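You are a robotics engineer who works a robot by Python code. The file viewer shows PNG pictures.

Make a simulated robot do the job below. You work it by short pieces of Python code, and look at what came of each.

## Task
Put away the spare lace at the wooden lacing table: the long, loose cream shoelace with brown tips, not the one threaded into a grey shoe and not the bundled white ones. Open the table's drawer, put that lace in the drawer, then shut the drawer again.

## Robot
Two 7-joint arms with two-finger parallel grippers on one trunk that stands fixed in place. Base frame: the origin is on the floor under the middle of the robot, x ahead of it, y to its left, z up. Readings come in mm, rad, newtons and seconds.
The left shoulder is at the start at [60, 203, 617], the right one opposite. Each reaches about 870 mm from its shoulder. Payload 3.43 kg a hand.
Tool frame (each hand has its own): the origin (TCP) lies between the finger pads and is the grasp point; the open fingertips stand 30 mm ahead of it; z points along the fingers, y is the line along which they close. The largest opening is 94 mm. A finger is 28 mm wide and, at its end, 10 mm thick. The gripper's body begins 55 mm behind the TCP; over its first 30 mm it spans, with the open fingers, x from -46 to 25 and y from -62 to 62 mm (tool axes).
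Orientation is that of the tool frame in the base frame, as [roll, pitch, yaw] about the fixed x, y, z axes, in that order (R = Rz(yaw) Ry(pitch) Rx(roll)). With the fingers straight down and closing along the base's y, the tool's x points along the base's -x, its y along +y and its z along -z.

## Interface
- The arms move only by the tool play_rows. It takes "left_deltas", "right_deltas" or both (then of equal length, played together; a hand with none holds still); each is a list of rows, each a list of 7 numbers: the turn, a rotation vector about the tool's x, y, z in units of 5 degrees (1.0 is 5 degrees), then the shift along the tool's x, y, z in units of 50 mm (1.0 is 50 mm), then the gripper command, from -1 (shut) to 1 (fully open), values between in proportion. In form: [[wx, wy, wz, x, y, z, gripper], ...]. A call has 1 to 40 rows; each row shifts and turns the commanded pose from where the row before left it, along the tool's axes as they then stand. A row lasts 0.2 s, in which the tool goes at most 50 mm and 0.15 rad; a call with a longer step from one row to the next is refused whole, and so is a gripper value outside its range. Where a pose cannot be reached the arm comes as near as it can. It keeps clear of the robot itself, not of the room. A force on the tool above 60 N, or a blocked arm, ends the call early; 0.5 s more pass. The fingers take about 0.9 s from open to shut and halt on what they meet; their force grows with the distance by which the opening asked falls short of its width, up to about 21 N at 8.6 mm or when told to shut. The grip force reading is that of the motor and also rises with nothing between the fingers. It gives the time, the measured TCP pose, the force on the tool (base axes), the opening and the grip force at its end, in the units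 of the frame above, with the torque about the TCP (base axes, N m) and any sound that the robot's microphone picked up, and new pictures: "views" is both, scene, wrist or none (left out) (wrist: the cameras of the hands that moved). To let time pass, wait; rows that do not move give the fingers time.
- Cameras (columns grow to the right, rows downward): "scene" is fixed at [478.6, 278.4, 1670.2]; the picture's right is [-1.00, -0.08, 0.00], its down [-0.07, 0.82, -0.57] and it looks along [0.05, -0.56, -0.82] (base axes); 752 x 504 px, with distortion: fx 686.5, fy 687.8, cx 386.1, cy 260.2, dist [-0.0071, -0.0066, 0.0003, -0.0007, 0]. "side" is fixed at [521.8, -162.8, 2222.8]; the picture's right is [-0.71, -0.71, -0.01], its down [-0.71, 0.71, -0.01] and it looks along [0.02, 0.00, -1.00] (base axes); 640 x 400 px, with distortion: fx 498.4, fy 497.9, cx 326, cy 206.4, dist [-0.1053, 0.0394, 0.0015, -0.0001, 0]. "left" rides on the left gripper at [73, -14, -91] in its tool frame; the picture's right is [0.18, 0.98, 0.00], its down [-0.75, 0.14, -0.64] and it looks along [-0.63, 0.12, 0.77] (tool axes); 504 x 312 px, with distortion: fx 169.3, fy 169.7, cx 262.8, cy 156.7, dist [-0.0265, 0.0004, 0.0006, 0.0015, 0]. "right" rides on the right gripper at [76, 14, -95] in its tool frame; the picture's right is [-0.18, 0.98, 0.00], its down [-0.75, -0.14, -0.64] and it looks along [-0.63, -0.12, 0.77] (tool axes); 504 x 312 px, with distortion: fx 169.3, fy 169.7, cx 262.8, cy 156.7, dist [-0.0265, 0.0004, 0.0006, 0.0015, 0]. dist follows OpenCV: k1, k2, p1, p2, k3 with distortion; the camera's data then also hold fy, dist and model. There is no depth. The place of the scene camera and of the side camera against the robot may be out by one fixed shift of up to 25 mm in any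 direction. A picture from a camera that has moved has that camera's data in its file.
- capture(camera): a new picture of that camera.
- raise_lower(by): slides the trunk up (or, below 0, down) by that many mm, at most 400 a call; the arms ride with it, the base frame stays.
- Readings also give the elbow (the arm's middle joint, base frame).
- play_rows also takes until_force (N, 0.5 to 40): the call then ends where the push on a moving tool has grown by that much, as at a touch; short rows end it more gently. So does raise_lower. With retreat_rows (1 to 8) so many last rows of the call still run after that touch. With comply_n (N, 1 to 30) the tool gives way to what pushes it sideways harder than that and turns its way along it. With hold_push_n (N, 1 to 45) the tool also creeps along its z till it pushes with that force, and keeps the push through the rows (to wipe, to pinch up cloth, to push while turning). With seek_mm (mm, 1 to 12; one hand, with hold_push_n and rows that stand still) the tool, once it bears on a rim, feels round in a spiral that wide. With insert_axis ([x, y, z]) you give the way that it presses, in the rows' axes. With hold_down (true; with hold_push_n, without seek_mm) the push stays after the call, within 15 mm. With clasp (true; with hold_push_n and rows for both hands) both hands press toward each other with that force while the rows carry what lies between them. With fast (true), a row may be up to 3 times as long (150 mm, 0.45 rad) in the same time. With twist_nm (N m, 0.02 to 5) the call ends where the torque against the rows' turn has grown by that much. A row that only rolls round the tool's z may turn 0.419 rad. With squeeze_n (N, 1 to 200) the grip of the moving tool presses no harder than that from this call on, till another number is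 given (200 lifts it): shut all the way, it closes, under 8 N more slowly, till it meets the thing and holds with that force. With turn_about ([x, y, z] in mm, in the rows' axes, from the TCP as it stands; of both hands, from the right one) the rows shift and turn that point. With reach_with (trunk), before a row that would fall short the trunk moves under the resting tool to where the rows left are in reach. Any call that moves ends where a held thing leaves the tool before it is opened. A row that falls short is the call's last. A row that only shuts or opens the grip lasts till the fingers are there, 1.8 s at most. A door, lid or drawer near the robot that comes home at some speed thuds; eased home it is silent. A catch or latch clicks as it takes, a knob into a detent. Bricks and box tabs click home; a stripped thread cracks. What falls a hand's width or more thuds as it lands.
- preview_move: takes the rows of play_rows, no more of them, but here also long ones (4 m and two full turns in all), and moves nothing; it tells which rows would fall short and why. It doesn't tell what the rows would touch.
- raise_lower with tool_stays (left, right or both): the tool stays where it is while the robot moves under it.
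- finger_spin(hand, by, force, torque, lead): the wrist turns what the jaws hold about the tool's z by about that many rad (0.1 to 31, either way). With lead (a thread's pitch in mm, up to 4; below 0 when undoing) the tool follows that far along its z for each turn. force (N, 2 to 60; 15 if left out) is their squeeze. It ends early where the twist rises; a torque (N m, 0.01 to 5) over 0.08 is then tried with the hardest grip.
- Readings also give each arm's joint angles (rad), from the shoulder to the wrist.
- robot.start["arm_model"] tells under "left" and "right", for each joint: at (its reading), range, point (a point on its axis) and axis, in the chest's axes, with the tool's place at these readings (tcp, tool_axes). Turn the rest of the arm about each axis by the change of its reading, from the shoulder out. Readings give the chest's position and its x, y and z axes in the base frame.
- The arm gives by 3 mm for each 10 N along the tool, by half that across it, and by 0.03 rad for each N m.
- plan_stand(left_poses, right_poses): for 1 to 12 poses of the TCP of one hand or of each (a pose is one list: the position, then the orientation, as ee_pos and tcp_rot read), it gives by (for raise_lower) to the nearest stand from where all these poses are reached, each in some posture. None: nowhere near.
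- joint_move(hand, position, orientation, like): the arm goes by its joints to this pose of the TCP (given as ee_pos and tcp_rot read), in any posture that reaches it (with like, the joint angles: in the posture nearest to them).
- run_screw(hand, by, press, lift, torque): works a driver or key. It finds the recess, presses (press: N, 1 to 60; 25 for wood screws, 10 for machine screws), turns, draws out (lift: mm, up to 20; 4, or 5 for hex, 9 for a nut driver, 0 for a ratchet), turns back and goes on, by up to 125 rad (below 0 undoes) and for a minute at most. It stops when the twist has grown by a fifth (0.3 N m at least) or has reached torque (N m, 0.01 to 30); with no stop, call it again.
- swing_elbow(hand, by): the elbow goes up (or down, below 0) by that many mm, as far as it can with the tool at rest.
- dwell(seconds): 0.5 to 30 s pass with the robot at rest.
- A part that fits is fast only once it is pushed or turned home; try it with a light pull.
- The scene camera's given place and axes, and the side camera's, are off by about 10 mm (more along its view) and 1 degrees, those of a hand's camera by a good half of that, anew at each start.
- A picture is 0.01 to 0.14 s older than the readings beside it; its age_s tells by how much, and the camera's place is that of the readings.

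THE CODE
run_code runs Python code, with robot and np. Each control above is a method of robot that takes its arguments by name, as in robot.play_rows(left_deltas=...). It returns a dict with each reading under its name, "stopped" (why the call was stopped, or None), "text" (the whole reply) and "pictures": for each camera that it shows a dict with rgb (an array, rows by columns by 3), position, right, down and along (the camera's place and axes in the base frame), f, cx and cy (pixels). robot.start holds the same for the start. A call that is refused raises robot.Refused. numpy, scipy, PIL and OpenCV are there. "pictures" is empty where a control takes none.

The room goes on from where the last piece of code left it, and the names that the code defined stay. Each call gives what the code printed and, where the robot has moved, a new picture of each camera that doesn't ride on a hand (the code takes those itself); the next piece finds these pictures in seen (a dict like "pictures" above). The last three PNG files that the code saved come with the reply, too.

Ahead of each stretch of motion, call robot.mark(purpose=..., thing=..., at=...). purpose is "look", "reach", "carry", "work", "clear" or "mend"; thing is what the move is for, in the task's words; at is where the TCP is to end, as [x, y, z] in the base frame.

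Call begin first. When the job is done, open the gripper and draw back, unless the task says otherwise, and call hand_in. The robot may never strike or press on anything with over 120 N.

Request:
begin()

```text
The code runs in /workdir/runs/start0.
clock: 0.0
left_ee_pos: [425.0, 203.0, 856.5]
left_tcp_rot: [-3.141, -0.002, 3.141]
left_contact_force: [0.5, 0.0, -0.1]
left_wrist_torque: [-0.02, 0.03, 0.03]
left_gripper_width: 94.1
left_grasp_force: 0.0
left_joint angles: [-0.372, 0.148, 0.033, 1.267, -0.34, 1.852, 0.33]
left_elbow: [141.6, 288.6, 938.8]
right_ee_pos: [197.6, -452.5, 856.7]
right_tcp_rot: [-3.141, -0.002, 3.141]
right_contact_force: [0.1, -0.2, -0.1]
right_wrist_torque: [-0.02, 0.01, 0.02]
right_gripper_width: 93.8
right_grasp_force: 0.1
right_joint angles: [1.103, -0.449, 0.243, 1.518, -0.122, 1.787, -0.913]
right_elbow: [17.0, -214.4, 958.8]
trunk travel left (down, up): [-172.0, 78.0]
chest position: [0.4, -0.6, 615.7]
chest axes: [[1.0, 0.0, -0.0013], [0.0, 1.0, 0.0003], [0.0013, -0.0003, 1.0]]
at 0 s; pictures: scene, side
```

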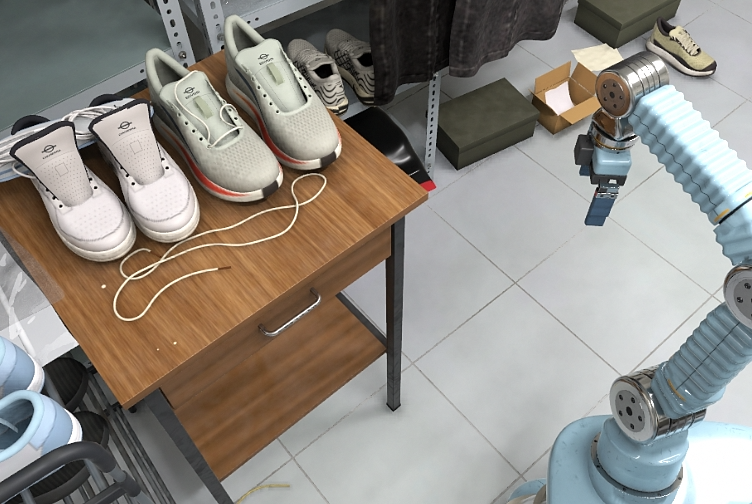

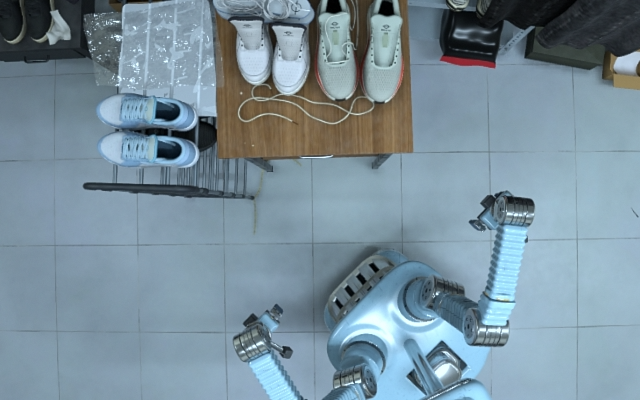

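```python
import numpy as np, cv2
from PIL import Image
S=robot.start
print(S.keys())
for k,v in S['pictures'].items():
    print(k,{a:(b if a!='rgb' else b.shape) for a,b in v.items()})
print(S['arm_model'])
def save(name,rgb,box=None,s=3):
    im=Image.fromarray(rgb)
    if box: im=im.crop(box)
    im=im.resize((im.width*s,im.height*s),Image.LANCZOS); im.save(name)
save('a.png',S['pictures']['scene']['rgb'],(60,130,460,450),4)
save('b.png',S['pictures']['side']['rgb'],(190,0,450,200),6)
```

```text
dict_keys(['stopped', 'text', 'clock', 'left_ee_pos', 'left_tcp_rot', 'left_contact_force', 'left_wrist_torque', 'left_gripper_width', 'left_grasp_force', 'left_joint angles', 'left_elbow', 'right_ee_pos', 'right_tcp_rot', 'right_contact_force', 'right_wrist_torque', 'right_gripper_width', 'right_grasp_force', 'right_joint angles', 'right_elbow', 'trunk travel left (down, up)', 'chest position', 'chest axes', 'pictures', 'arm_model'])
scene {'position': array([ 478.6,  278.4, 1670.2]), 'right': array([-0.9965, -0.0832,  0.    ]), 'down': array([-0.0686,  0.8212, -0.5666]), 'along': array([ 0.0471, -0.5646, -0.824 ]), 'f': 686.5, 'cx': 386.1, 'cy': 260.2, 'fy': 687.8, 'dist': array([-0.0071, -0.0066,  0.0003, -0.0007,  0.    ]), 'model': 'radial', 'age_s': 0.083, 'rgb': (504, 752, 3)}
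right {'position': array([ 121. , -439.8,  951. ]), 'right': array([ 1.830e-01,  9.831e-01, -1.000e-04]), 'down': array([ 0.7549, -0.1406,  0.6407]), 'along': array([ 0.6298, -0.1173, -0.7678]), 'f': 169.3, 'cx': 262.8, 'cy': 156.7, 'fy': 169.7, 'dist': array([-0.0265,  0.0004,  0.0006,  0.0015,  0.    ]), 'model': 'radial', 'age_s': 0.025, 'rgb': (312, 504, 3)}
left {'position': array([351.3, 189.7, 945.6]), 'right': array([-1.838e-01,  9.830e-01, -7.000e-04]), 'down': array([0.7544, 0.1415, 0.6411]), 'along': array([ 0.6302,  0.1174, -0.7675]), 'f': 169.3, 'cx': 262.8, 'cy': 156.7, 'fy': 169.7, 'dist': array([-0.0265,  0.0004,  0.0006,  0.0015,  0.    ]), 'model': 'radial', 'age_s': 0.028, 'rgb': (312, 504, 3)}
side {'position': array([ 521.8, -162.8, 2222.8]), 'right': array([-0.707 , -0.707 , -0.0138]), 'down': array([-0.707 ,  0.7072, -0.0101]), 'along': array([ 0.0169,  0.0027, -0.9999]), 'f': 498.4, 'cx': 326.0, 'cy': 206.4, 'fy': 497.9, 'dist': array([-1.053e-01,  3.940e-02,  1.500e-03, -1.000e-04,  0.000e+00]), 'model': 'radial', 'age_s': 0.091, 'rgb': (400, 640, 3)}
{'left': {'at': [-0.37141, 0.1487, 0.03246, 1.26676, -0.33964, 1.85214, 0.32934], 'range': [[-2.25147, 2.25147], [-1.46608, 2.05949], [-2.56563, 2.56563], [0.03491, 2.56563], [-2.86234, 2.86234], [-2.00713, 2.00713], [-3.00197, 3.00197]], 'point': [[59.4, 147.4, -151.0], [59.2, 203.0, 1.1], [73.3, 232.7, 98.6], [139.4, 286.9, 326.1], [226.3, 270.1, 387.5], [422.1, 203.2, 447.6], [422.2, 203.1, 377.6]], 'axis': [[-0.0012, 0.3432, 0.9393], [0.3633, 0.8752, -0.3193], [-0.1369, -0.2889, -0.9475], [0.393, 0.8622, -0.3196], [-0.9086, 0.3106, -0.2793], [0.3234, 0.9463, 0.0003], [-0.0016, 0.0003, 1.0]], 'slides': [False, False, False, False, False, False, False], 'tcp': [422.4, 203.1, 242.6], 'tool_axes': [[-1.0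, -0.0001, -0.0016], [-0.0001, 1.0, -0.0003], [0.0016, -0.0003, -1.0]]}, 'right': {'at': [1.1027, -0.44785, 0.2419, 1.51861, -0.122, 1.78722, -0.91211], 'range': [[-2.25147, 2.25147], [-1.46608, 2.05949], [-2.56563, 2.56563], [0.03491, 2.56563], [-2.86234, 2.86234], [-2.00713, 2.00713], [-3.00197, 3.00197]], 'point': [[59.4, -147.2, -150.9], [59.2, -202.6, 1.2], [39.0, -197.1, 102.0], [13.9, -212.4, 343.2], [66.2, -287.2, 400.5], [194.9, -453.6, 447.0], [195.0, -453.6, 377.0]], 'axis': [[0.0012, 0.3426, -0.9395], [0.8922, 0.4239, 0.1557], [-0.1966, 0.0542, 0.979], [0.7688, 0.6282, 0.1197], [0.5974, -0.7723, 0.216], [0.7909, 0.612, 0.0009], [0.0015, -0.0004, -1.0]], 'slides': [False, False, False, False, False, False, False], 'tcp': [195.2, -453.7, 242.0], 'tool_axes': [[-1.0, 0.0, -0.0015], [0.0, 1.0, -0.0004], [0.0015, -0.0004, -1.0]]}}
at 0 s; pictures: a.png, b.png
```

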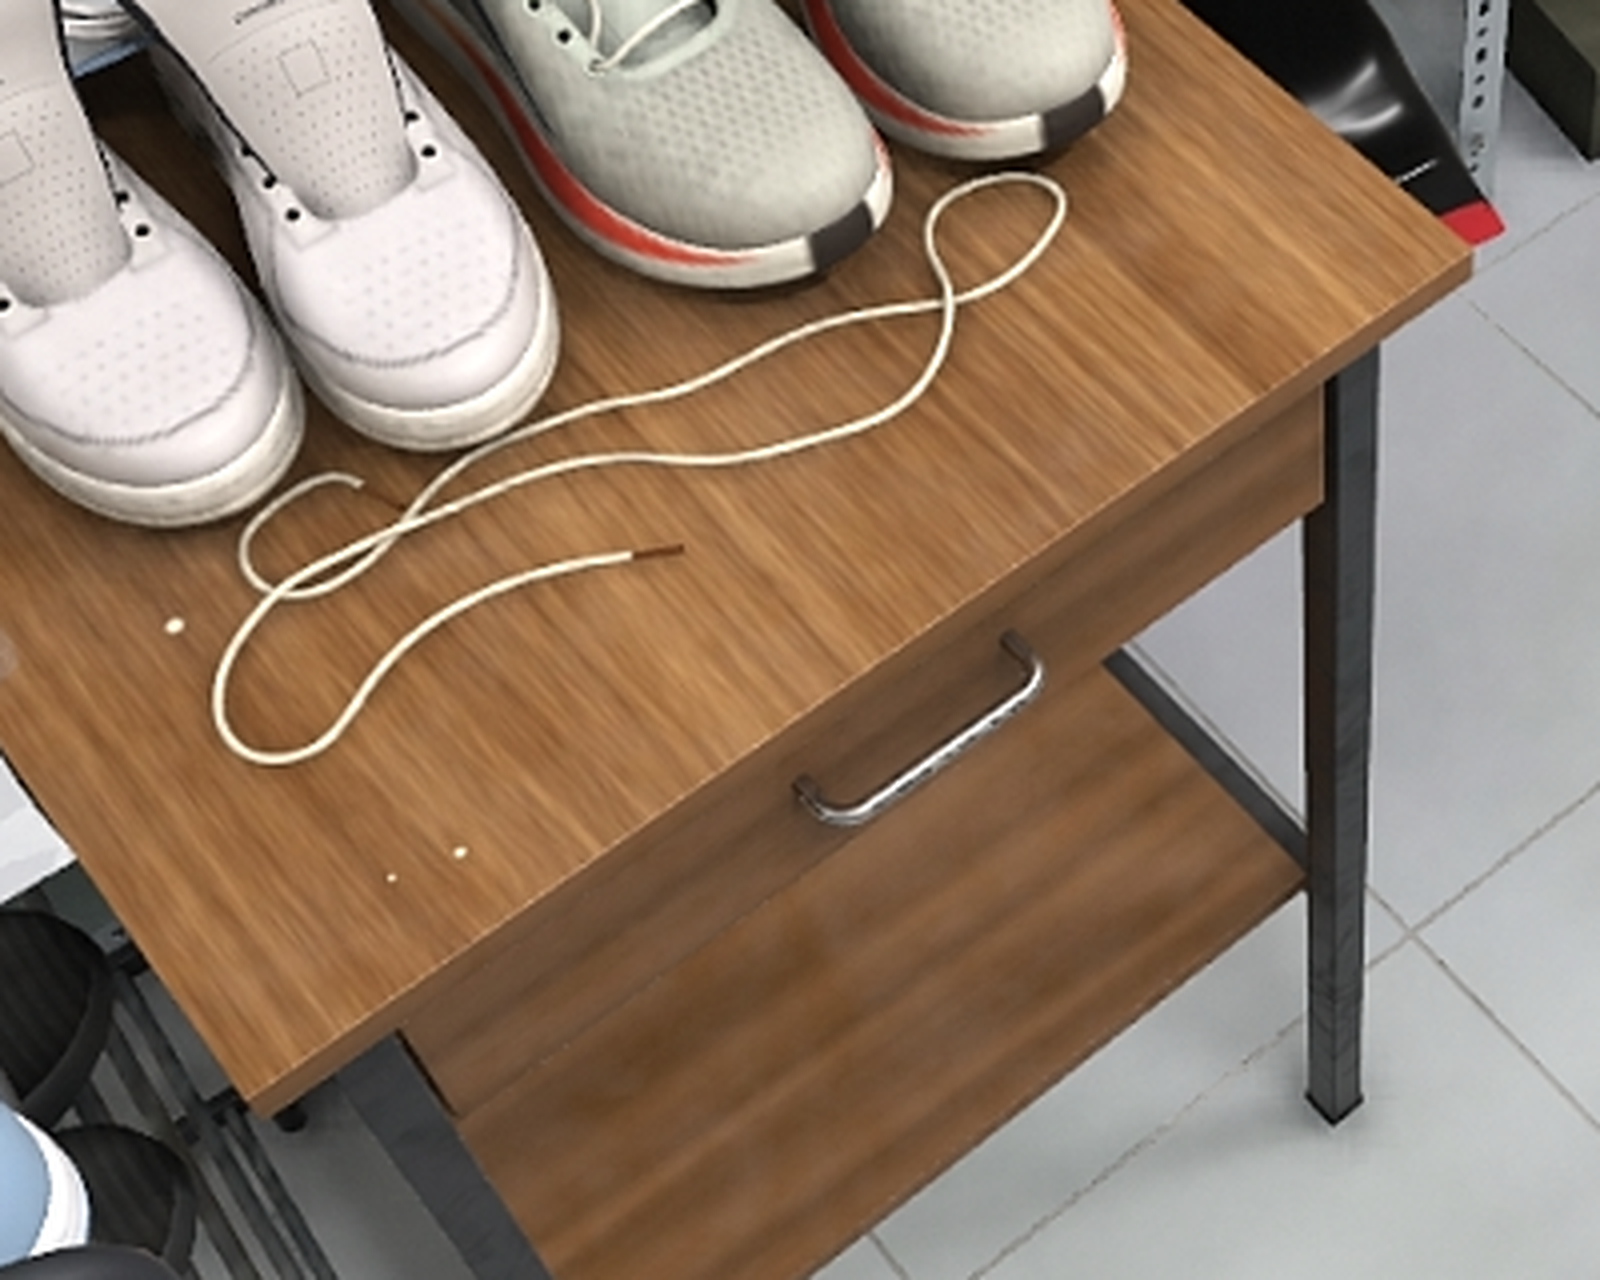

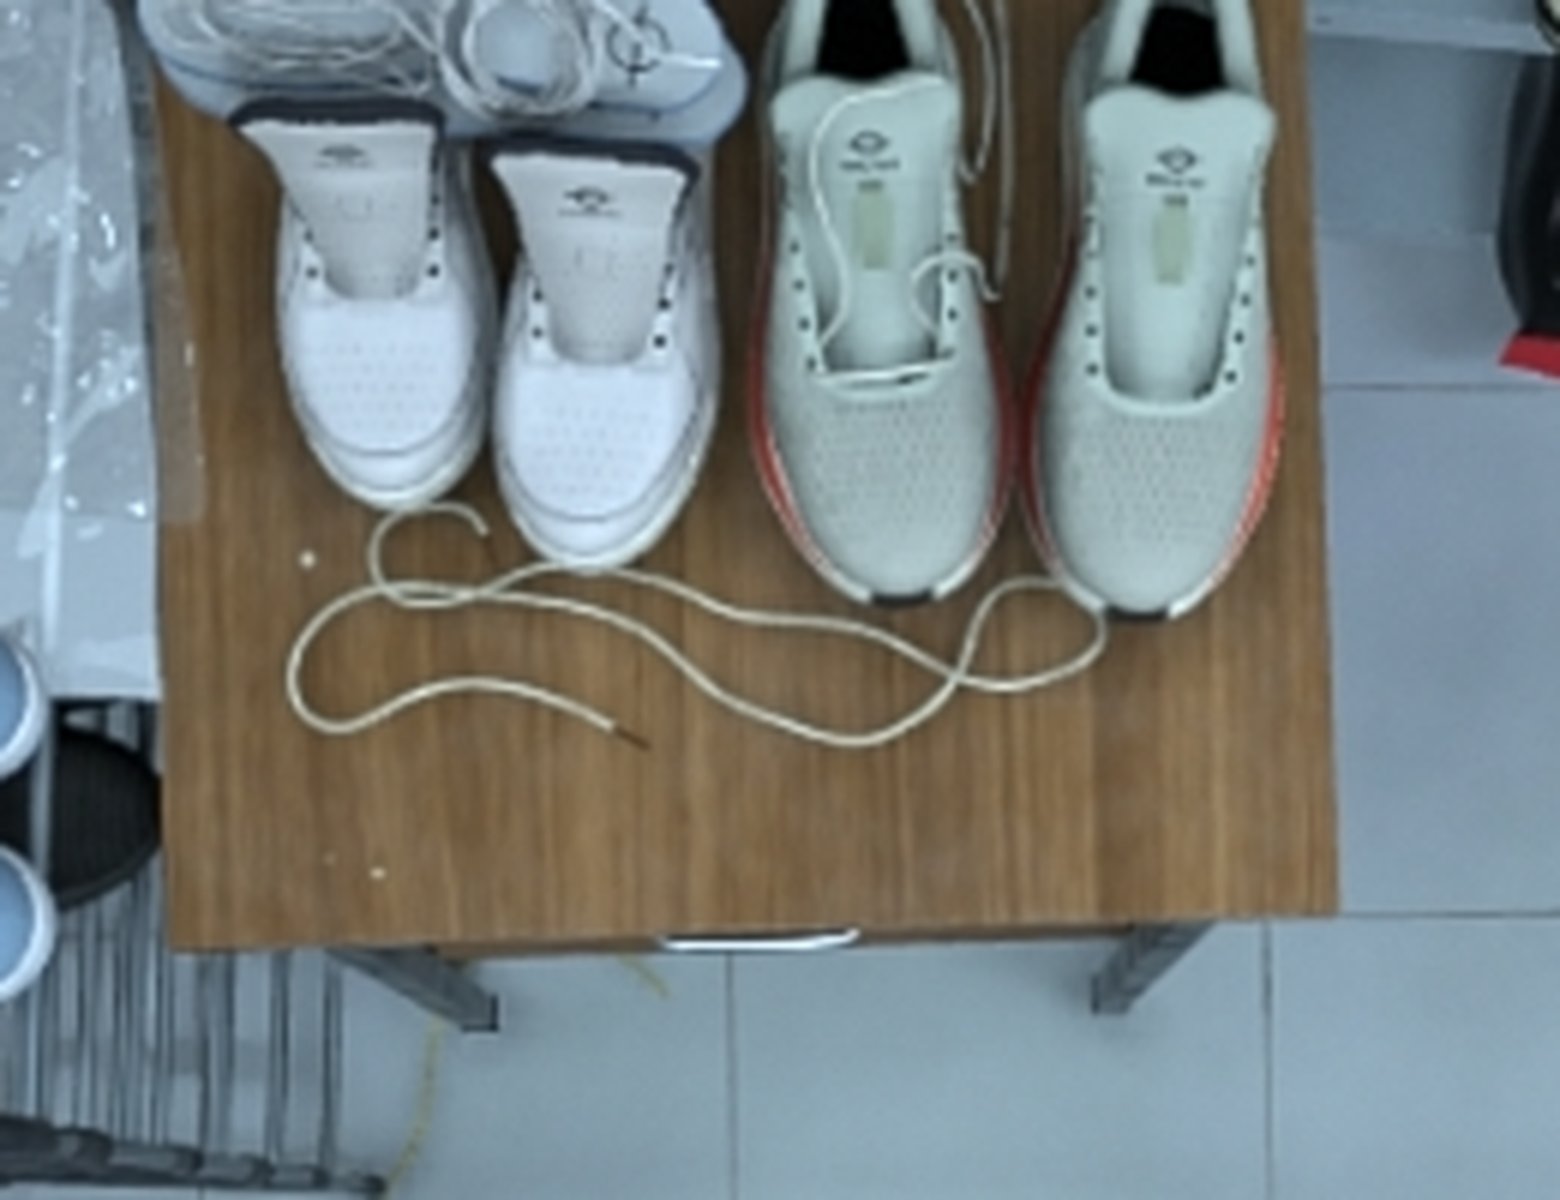

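```python
def K(c): return np.array([[c['f'],0,c['cx']],[0,c.get('fy',c['f']),c['cy']],[0,0,1.]])
def Rc(c): return np.array([c['right'],c['down'],c['along']]).T
def ray(c,uv):
    p=cv2.undistortPoints(np.array([[uv]],float),K(c),np.array(c['dist'],float))[0,0]
    d=Rc(c)@np.array([p[0],p[1],1]); return np.array(c['position'],float),d/np.linalg.norm(d)
def proj(c,P):
    P=np.atleast_2d(np.array(P,float))
    q=(P-c['position'])@Rc(c)
    return cv2.projectPoints(q,np.zeros(3),np.zeros(3),K(c),np.array(c['dist'],float))[0][:,0]
def tri(obs):
    A=np.zeros((3,3));b=np.zeros(3);rs=[]
    for c,uv in obs:
        o,d=ray(c,uv);M=np.eye(3)-np.outer(d,d);A+=M;b+=M@o;rs.append((o,M))
    P=np.linalg.solve(A,b)
    return P,[float(np.linalg.norm(M@(P-o))) for o,M in rs]
def onz(c,uv,z):
    o,d=ray(c,uv);return o+d*(z-o[2])/d[2]
np.set_printoptions(precision=3,suppress=True,linewidth=150)
sc=S['pictures']['scene'];sd=S['pictures']['side']
A=lambda x,y:(60+(x+.5)/4-.5,130+(y+.5)/4-.5)
B=lambda x,y:(190+(x+.5)/6-.5,(y+.5)/6-.5)
pairs={'cornerL':(A(250,1100),B(168,950)),'cornerR':(A(1472,252),B(1338,912)),'tip1':(A(682,549),B(648,746)),'tip1b':(A(632,555),B(613,728)),'tip2b':(A(361,485),B(485,534)),
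'cross':(A(949,301),B(957,677)),'dot':(A(174,626),B(307,559)),'dot2':(A(460,852),B(378,873)),'hL':(A(838,820),B(672,945)),'hR':(A(1038,680),B(852,940)),'foot':(A(1335,1122),B(1125,1012)),'cross2':(A(408,523),B(475,596))}
for k,(a,b) in pairs.items():
    print(k,*tri([(sc,a),(sd,b)]))
save('l.png',S['pictures']['left']['rgb']);save('r.png',S['pictures']['right']['rgb'])
save('s.png',sd['rgb'],(200,150,560,400),4)
print(proj(sc,S['right_ee_pos']),proj(sd,S['right_ee_pos']),proj(sd,S['left_ee_pos']))
```

```text
cornerL [854.534 -41.414 828.975] [4.764112309999321, 4.764112309999446]
cornerR [ 476.803 -442.095  818.621] [5.365076532990989, 5.365076532990904]
tip1 [ 761.736 -268.415  825.419] [5.264051780195257, 5.264051780195243]
tip1b [ 778.995 -262.782  827.601] [5.385830404858063, 5.385830404857897]
tip2b [ 888.065 -285.848  826.839] [5.385208236811215, 5.385208236811035]
cross [ 681.674 -393.645  825.479] [5.437499336888173, 5.437499336888132]
dot [ 939.568 -218.735  826.257] [6.0732198222649725, 6.073219822264742]
dot2 [ 809.819 -136.602  827.956] [4.581987616777546, 4.581987616777539]
hL [ 702.66  -212.166  728.852] [1.364031459886041, 1.3640314598857974]
hR [ 636.702 -277.609  734.447] [4.757186446107907, 4.757186446107939]
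foot [ 518.972 -454.428 -126.492] [0.4892895503458177, 0.48928955034601984]
cross2 [ 863.755 -261.758  839.132] [8.8563987378085, 8.85639873780821]
[[604.458 183.172]] [[490.129 220.289]] [[263.914 329.874]]
at 0 s; pictures: l.png, r.png, s.png
```

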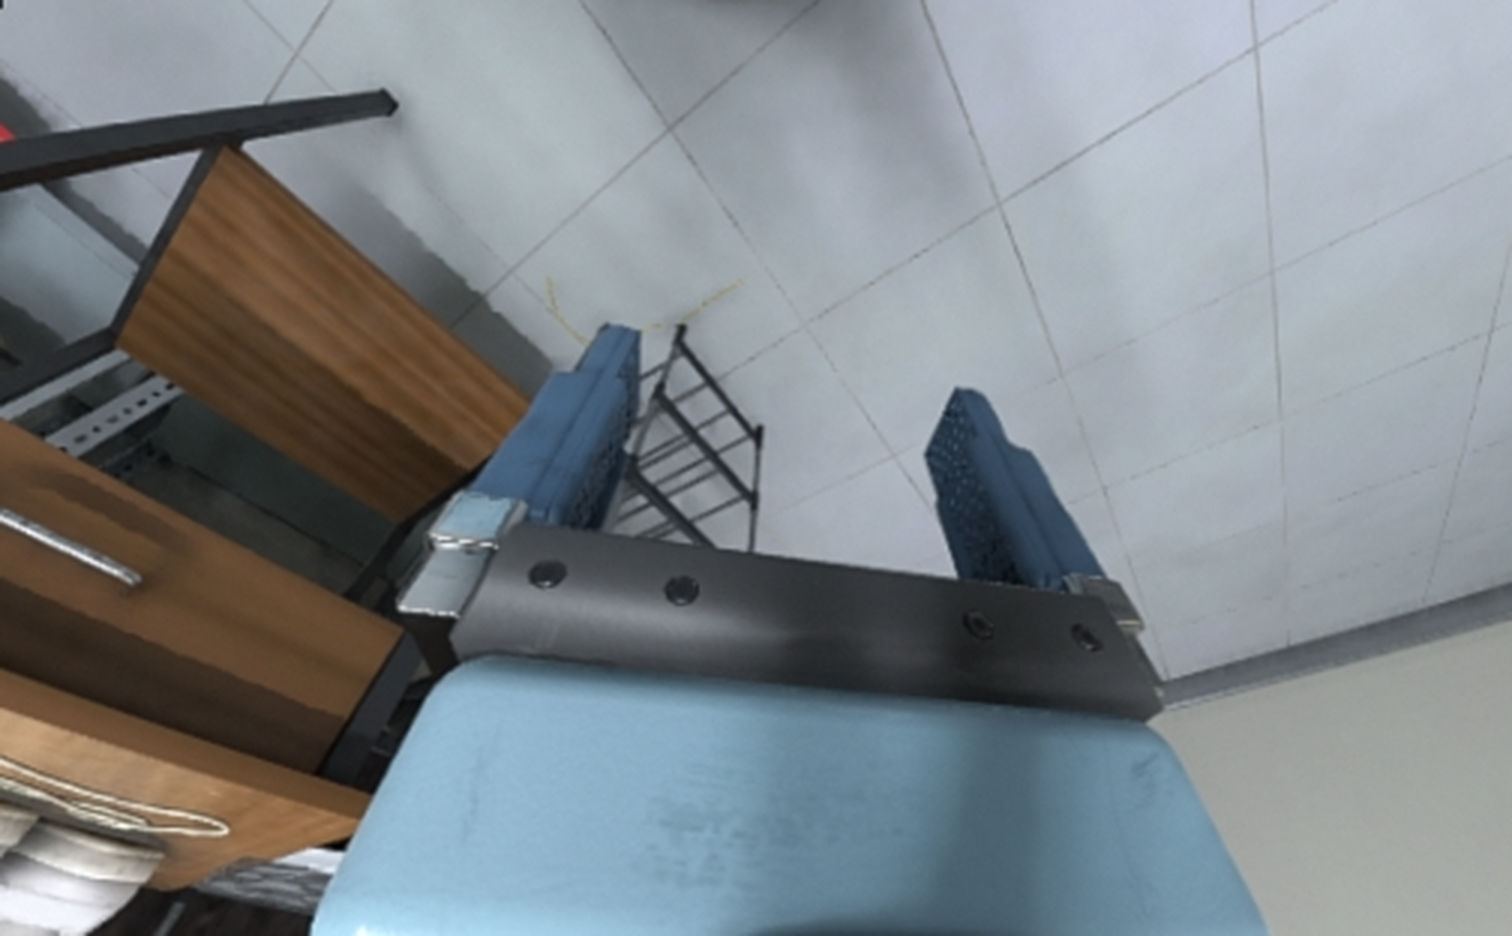

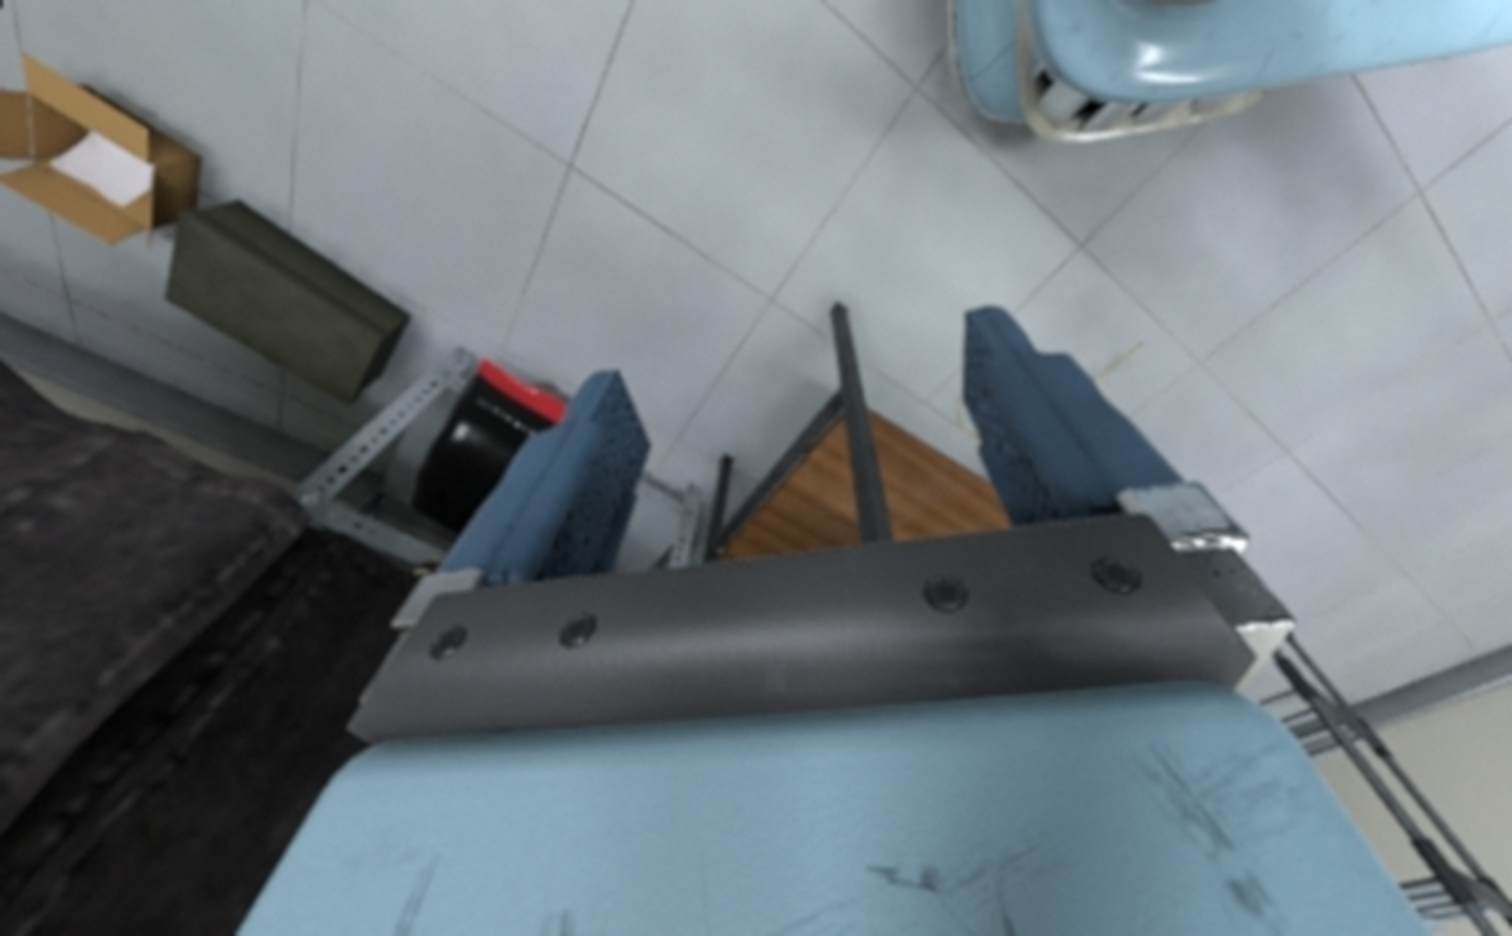

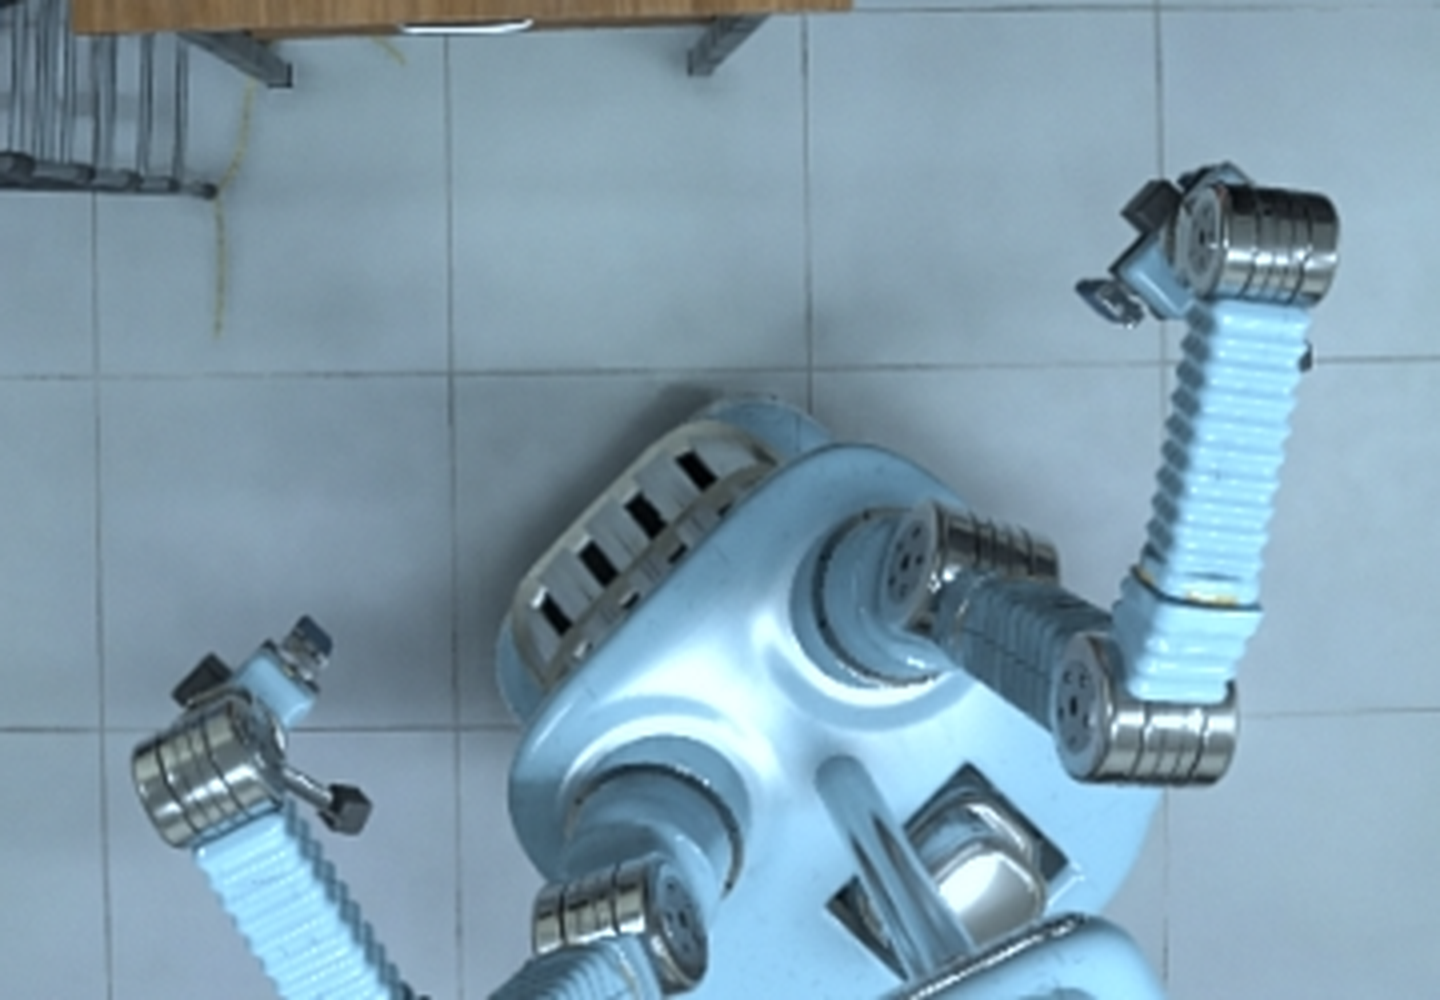

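```python
lc=S['pictures']['left'];rc=S['pictures']['right']
def ortho(c,z,x0,x1,y0,y1,res):
    xs=np.arange(x0,x1,res);ys=np.arange(y0,y1,res)
    X,Y=np.meshgrid(xs,ys[::-1])
    P=np.stack([X.ravel(),Y.ravel(),np.full(X.size,z)],1).astype(float)
    q=(P-c['position'])@Rc(c)
    uv=proj(c,P); bad=(q[:,2]<=0)|(np.hypot(q[:,0],q[:,1])>2.2*q[:,2]); uv[bad]=-10
    return cv2.remap(c['rgb'],uv[:,0].reshape(X.shape).astype('f4'),uv[:,1].reshape(X.shape).astype('f4'),cv2.INTER_CUBIC)
o=[ortho(c,0,-300,1200,-1100,400,2) for c in (sc,sd,lc,rc)]
for im in o:
    for i in range(0,750,50):
        for j in range(0,750,50): cv2.circle(im,(i,j),1,(255,0,0),-1)
Image.fromarray(np.vstack([np.hstack(o[:2]),np.hstack(o[2:])])).save('o.png')
save('a.png',sc['rgb'],(252,30,752,504),3)
```

```text
at 0 s; pictures: o.png, a.png
```

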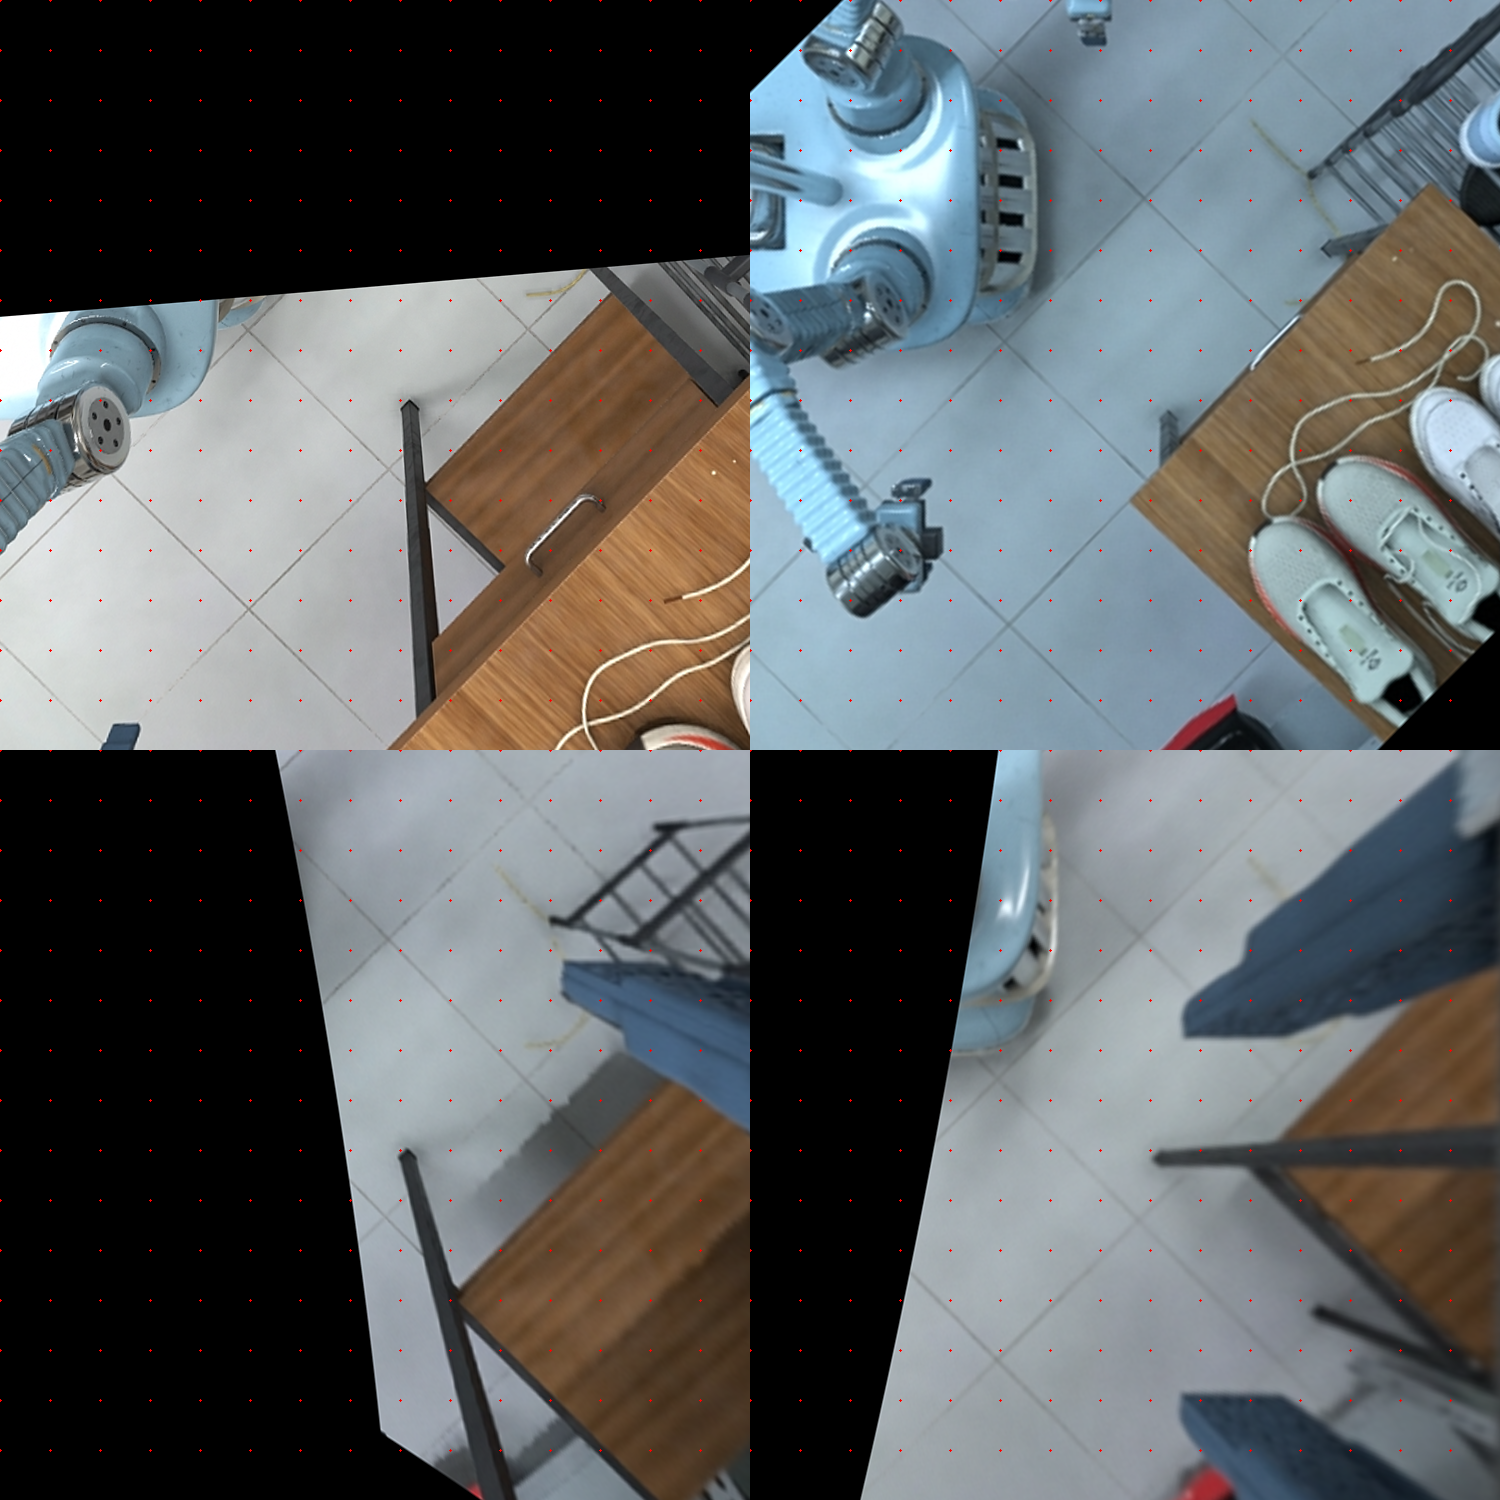

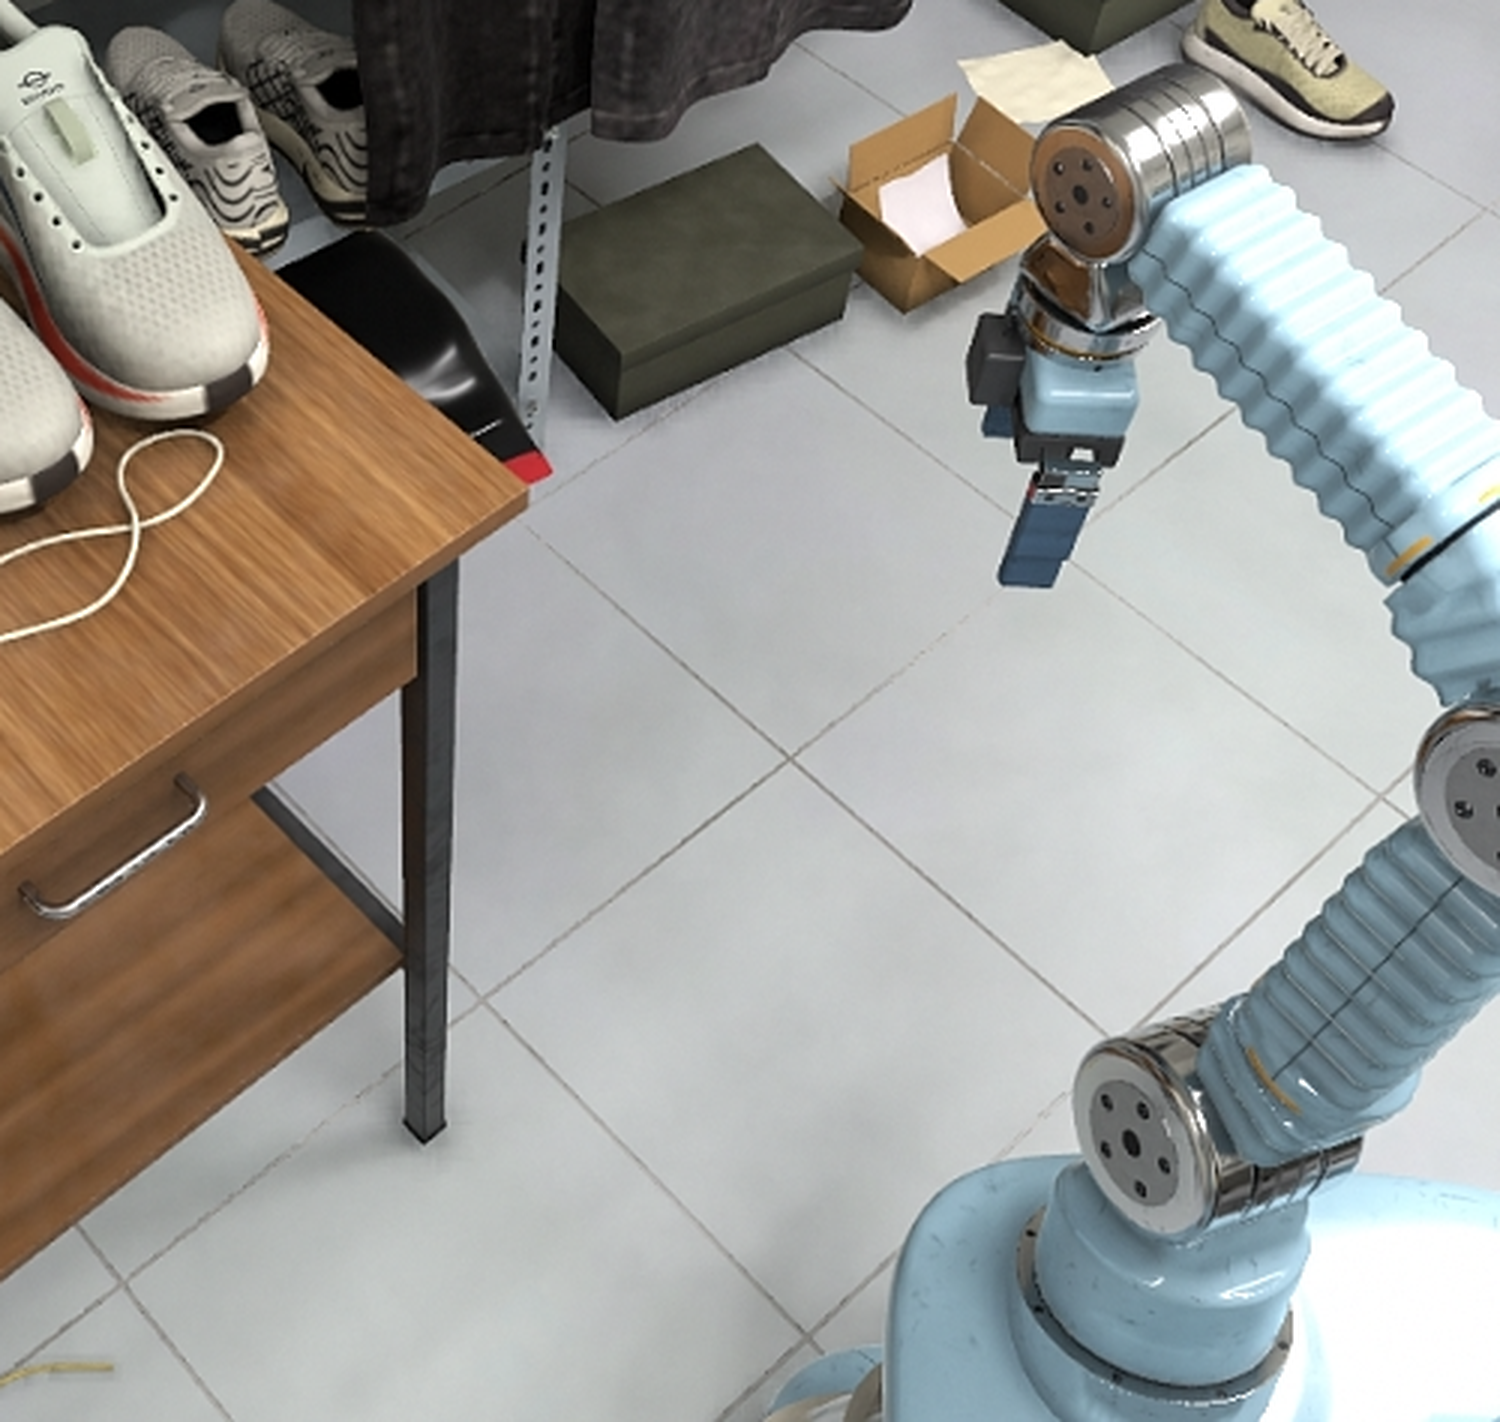

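```python
from scipy.optimize import least_squares
from scipy.spatial.transform import Rotation as Rot
C3=lambda x,y,x0=0,y0=0,s=3:(x0+(x+.5)/s-.5,y0+(y+.5)/s-.5)
grid={'scene':[((0,0),C3(790,759,252,30)),((1,0),C3(483,1001,252,30)),((2,0),C3(123,1283,252,30)),((1,-1),C3(809,1335,252,30)),((-1,-1),C3(1381,797,252,30))],
'side':[(g,C3(*p,200,150,4)) for g,p in [((2,-1),(451,374)),((1,-1),(809,366)),((2,-2),(457,729)),((3,-2),(100,729)),((3,-1),(97,379)),((0,0),(1158,7)),((0,-1),(1163,359))]],
'left':[(g,C3(*p)) for g,p in [((2,-1),(668,128)),((3,-1),(808,326)),((3,-2),(998,203)),((3,-3),(1255,48)),((4,-3),(1273,271)),((1,0),(296,52))]],
'right':[(g,C3(*p)) for g,p in [((0,0),(570,165)),((1,0),(773,298)),((1,-1),(917,90)),((2,-1),(1083,246)),((2,-2),(1420,191)),((3,-1),(1207,360))]]}
pts={k:{'scene':a,'side':b} for k,(a,b) in pairs.items() if k in('cornerL','cornerR','tip1','tip1b','tip2b','cross','dot','dot2')}
ontable=list(pts)
known=[('scene',C3(1025,585,252,30),np.array([197.6,-452.5+57,826.7]),1.5)]
cams0={'scene':sc,'side':sd,'left':lc,'right':rc}
def adj(c,p):
    R=Rot.from_rotvec(p[3:6]).as_matrix()@Rc(c)
    d=dict(c);d['position']=c['position']+p[:3];d['right'],d['down'],d['along']=R.T;return d
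names=list(cams0)
def unpack(x):
    cs={n:adj(cams0[n],x[6*i:6*i+6]) for i,n in enumerate(names)}
    return cs,x[24:28],x[28],{k:x[29+3*i:32+3*i] for i,k in enumerate(pts)}
def res(x):
    cs,g,h,P=unpack(x);r=[]
    for i,n in enumerate(names):
        sp,sr=(15,.015) if i<2 else (4,.008)
        r+=list(x[6*i:6*i+3]/sp)+list(x[6*i+3:6*i+6]/sr)
        a=g[3]*np.array([np.cos(g[2]),np.sin(g[2])]);b=np.array([a[1],-a[0]])
        for (I,J),uv in grid[n]:
            r+=list((proj(cs[n],[*(g[:2]+I*a+J*b),0])[0]-uv)/.5)
    for k in pts:
        for n,uv in pts[k].items(): r+=list((proj(cs[n],P[k])[0]-uv)/.5)
        if k in ontable: r.append((P[k][2]-h-(2 if k[:3] in('tip','cro') else 0))/1.5)
    for n,uv,Q,s in known: r+=list((proj(cs[n],Q)[0]-uv)/s)
    return np.array(r)
x0=np.r_[np.zeros(24),196,-818,np.pi/4,400,825,np.concatenate([tri([(cams0[n],uv) for n,uv in pts[k].items()])[0] for k in pts])]
sol=least_squares(res,x0,x_scale='jac')
cs,g,h,P=unpack(sol.x);print(sol.cost,sol.x[:24].reshape(4,6),g,h);print(P);print(sol.fun.round(1))
print(np.sqrt(np.diag(np.linalg.inv(sol.jac.T@sol.jac)))[24:35])
for k in('hL','hR'): print(tri([(cs['scene'],pairs[k][0]),(cs['side'],pairs[k][1])]))
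save('a.png',sc['rgb'],(240,270,340,350),12)
save('b.png',sd['rgb'],(285,140,350,175),16)
save('l.png',lc['rgb'],(0,130,150,312),7)
```

```text
4857.480781739615 [[ -6.941  52.839  32.636  -0.036  -0.045  -0.025]
 [-33.992  31.146  50.332  -0.015  -0.036  -0.044]
 [ 15.055  -7.844  25.809  -0.001  -0.05   -0.02 ]
 [-57.464  17.468 -48.712  -0.105  -0.096   0.084]] [ 228.966 -856.134    0.755  407.31 ] 864.6615702698249
{'cornerL': array([886.16 , -41.985, 862.994]), 'cornerR': array([ 484.844, -432.464,  863.858]), 'tip1': array([ 782.242, -271.079,  866.352]), 'tip1b': array([ 800.711, -266.984,  866.898]), 'tip2b': array([ 913.832, -296.059,  868.016]), 'cross': array([ 695.911, -396.278,  867.75 ]), 'dot': array([ 969.727, -229.534,  865.628]), 'dot2': array([ 837.078, -138.423,  863.797])}
[ -0.5   3.5   2.2  -2.4  -3.   -1.6  -0.8   2.6  -1.1   1.6  -0.1   0.2  -3.6  -1.7   2.8  -3.2  -2.3   2.1   3.4  -1.   -2.4  -2.9   0.1  -1.3
   0.2   0.3  -0.6   0.3   0.7   0.7   0.4  -1.8  -1.9  -0.1   1.    1.1   3.8  -2.    6.5  -0.1  -6.2  -2.4  -0.5   1.2  -3.5  -2.   -0.4   1.3
   4.1   0.1  -0.9   1.6  -1.4   1.8 -14.4   4.4 -12.2 -13.1 -12.   10.5   8.7 -16.6   2.6   2.1  24.6  16.1   7.1  32.1 -27.2 -62.  -13.2  38.6
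  -0.6  -1.   -0.    2.1  -1.1  -0.6  -0.6   0.3   1.3  -0.5  -0.1  -0.2   0.    0.4  -0.2  -0.1   0.2   0.3  -0.1   0.2   0.9   0.8  -0.7  -1.7
   0.9   0.1   0.8   0.5  -0.9   0.7   0.4   0.6  -0.2  -1.1   0.6  -0.2  -0.5  -0.3   0.9  -0.6   6.8   1.9]
[4.164 3.843 0.005 1.106 7.627 4.748 5.106 7.851 2.657 6.313 7.566]
(array([ 727.706, -213.513,  764.888]), [2.8123567451525084, 2.81235674515244])
(array([ 657.407, -276.94 ,  772.467]), [0.5744045801123763, 0.5744045801122989])
at 0 s; pictures: a.png, b.png, l.png
```

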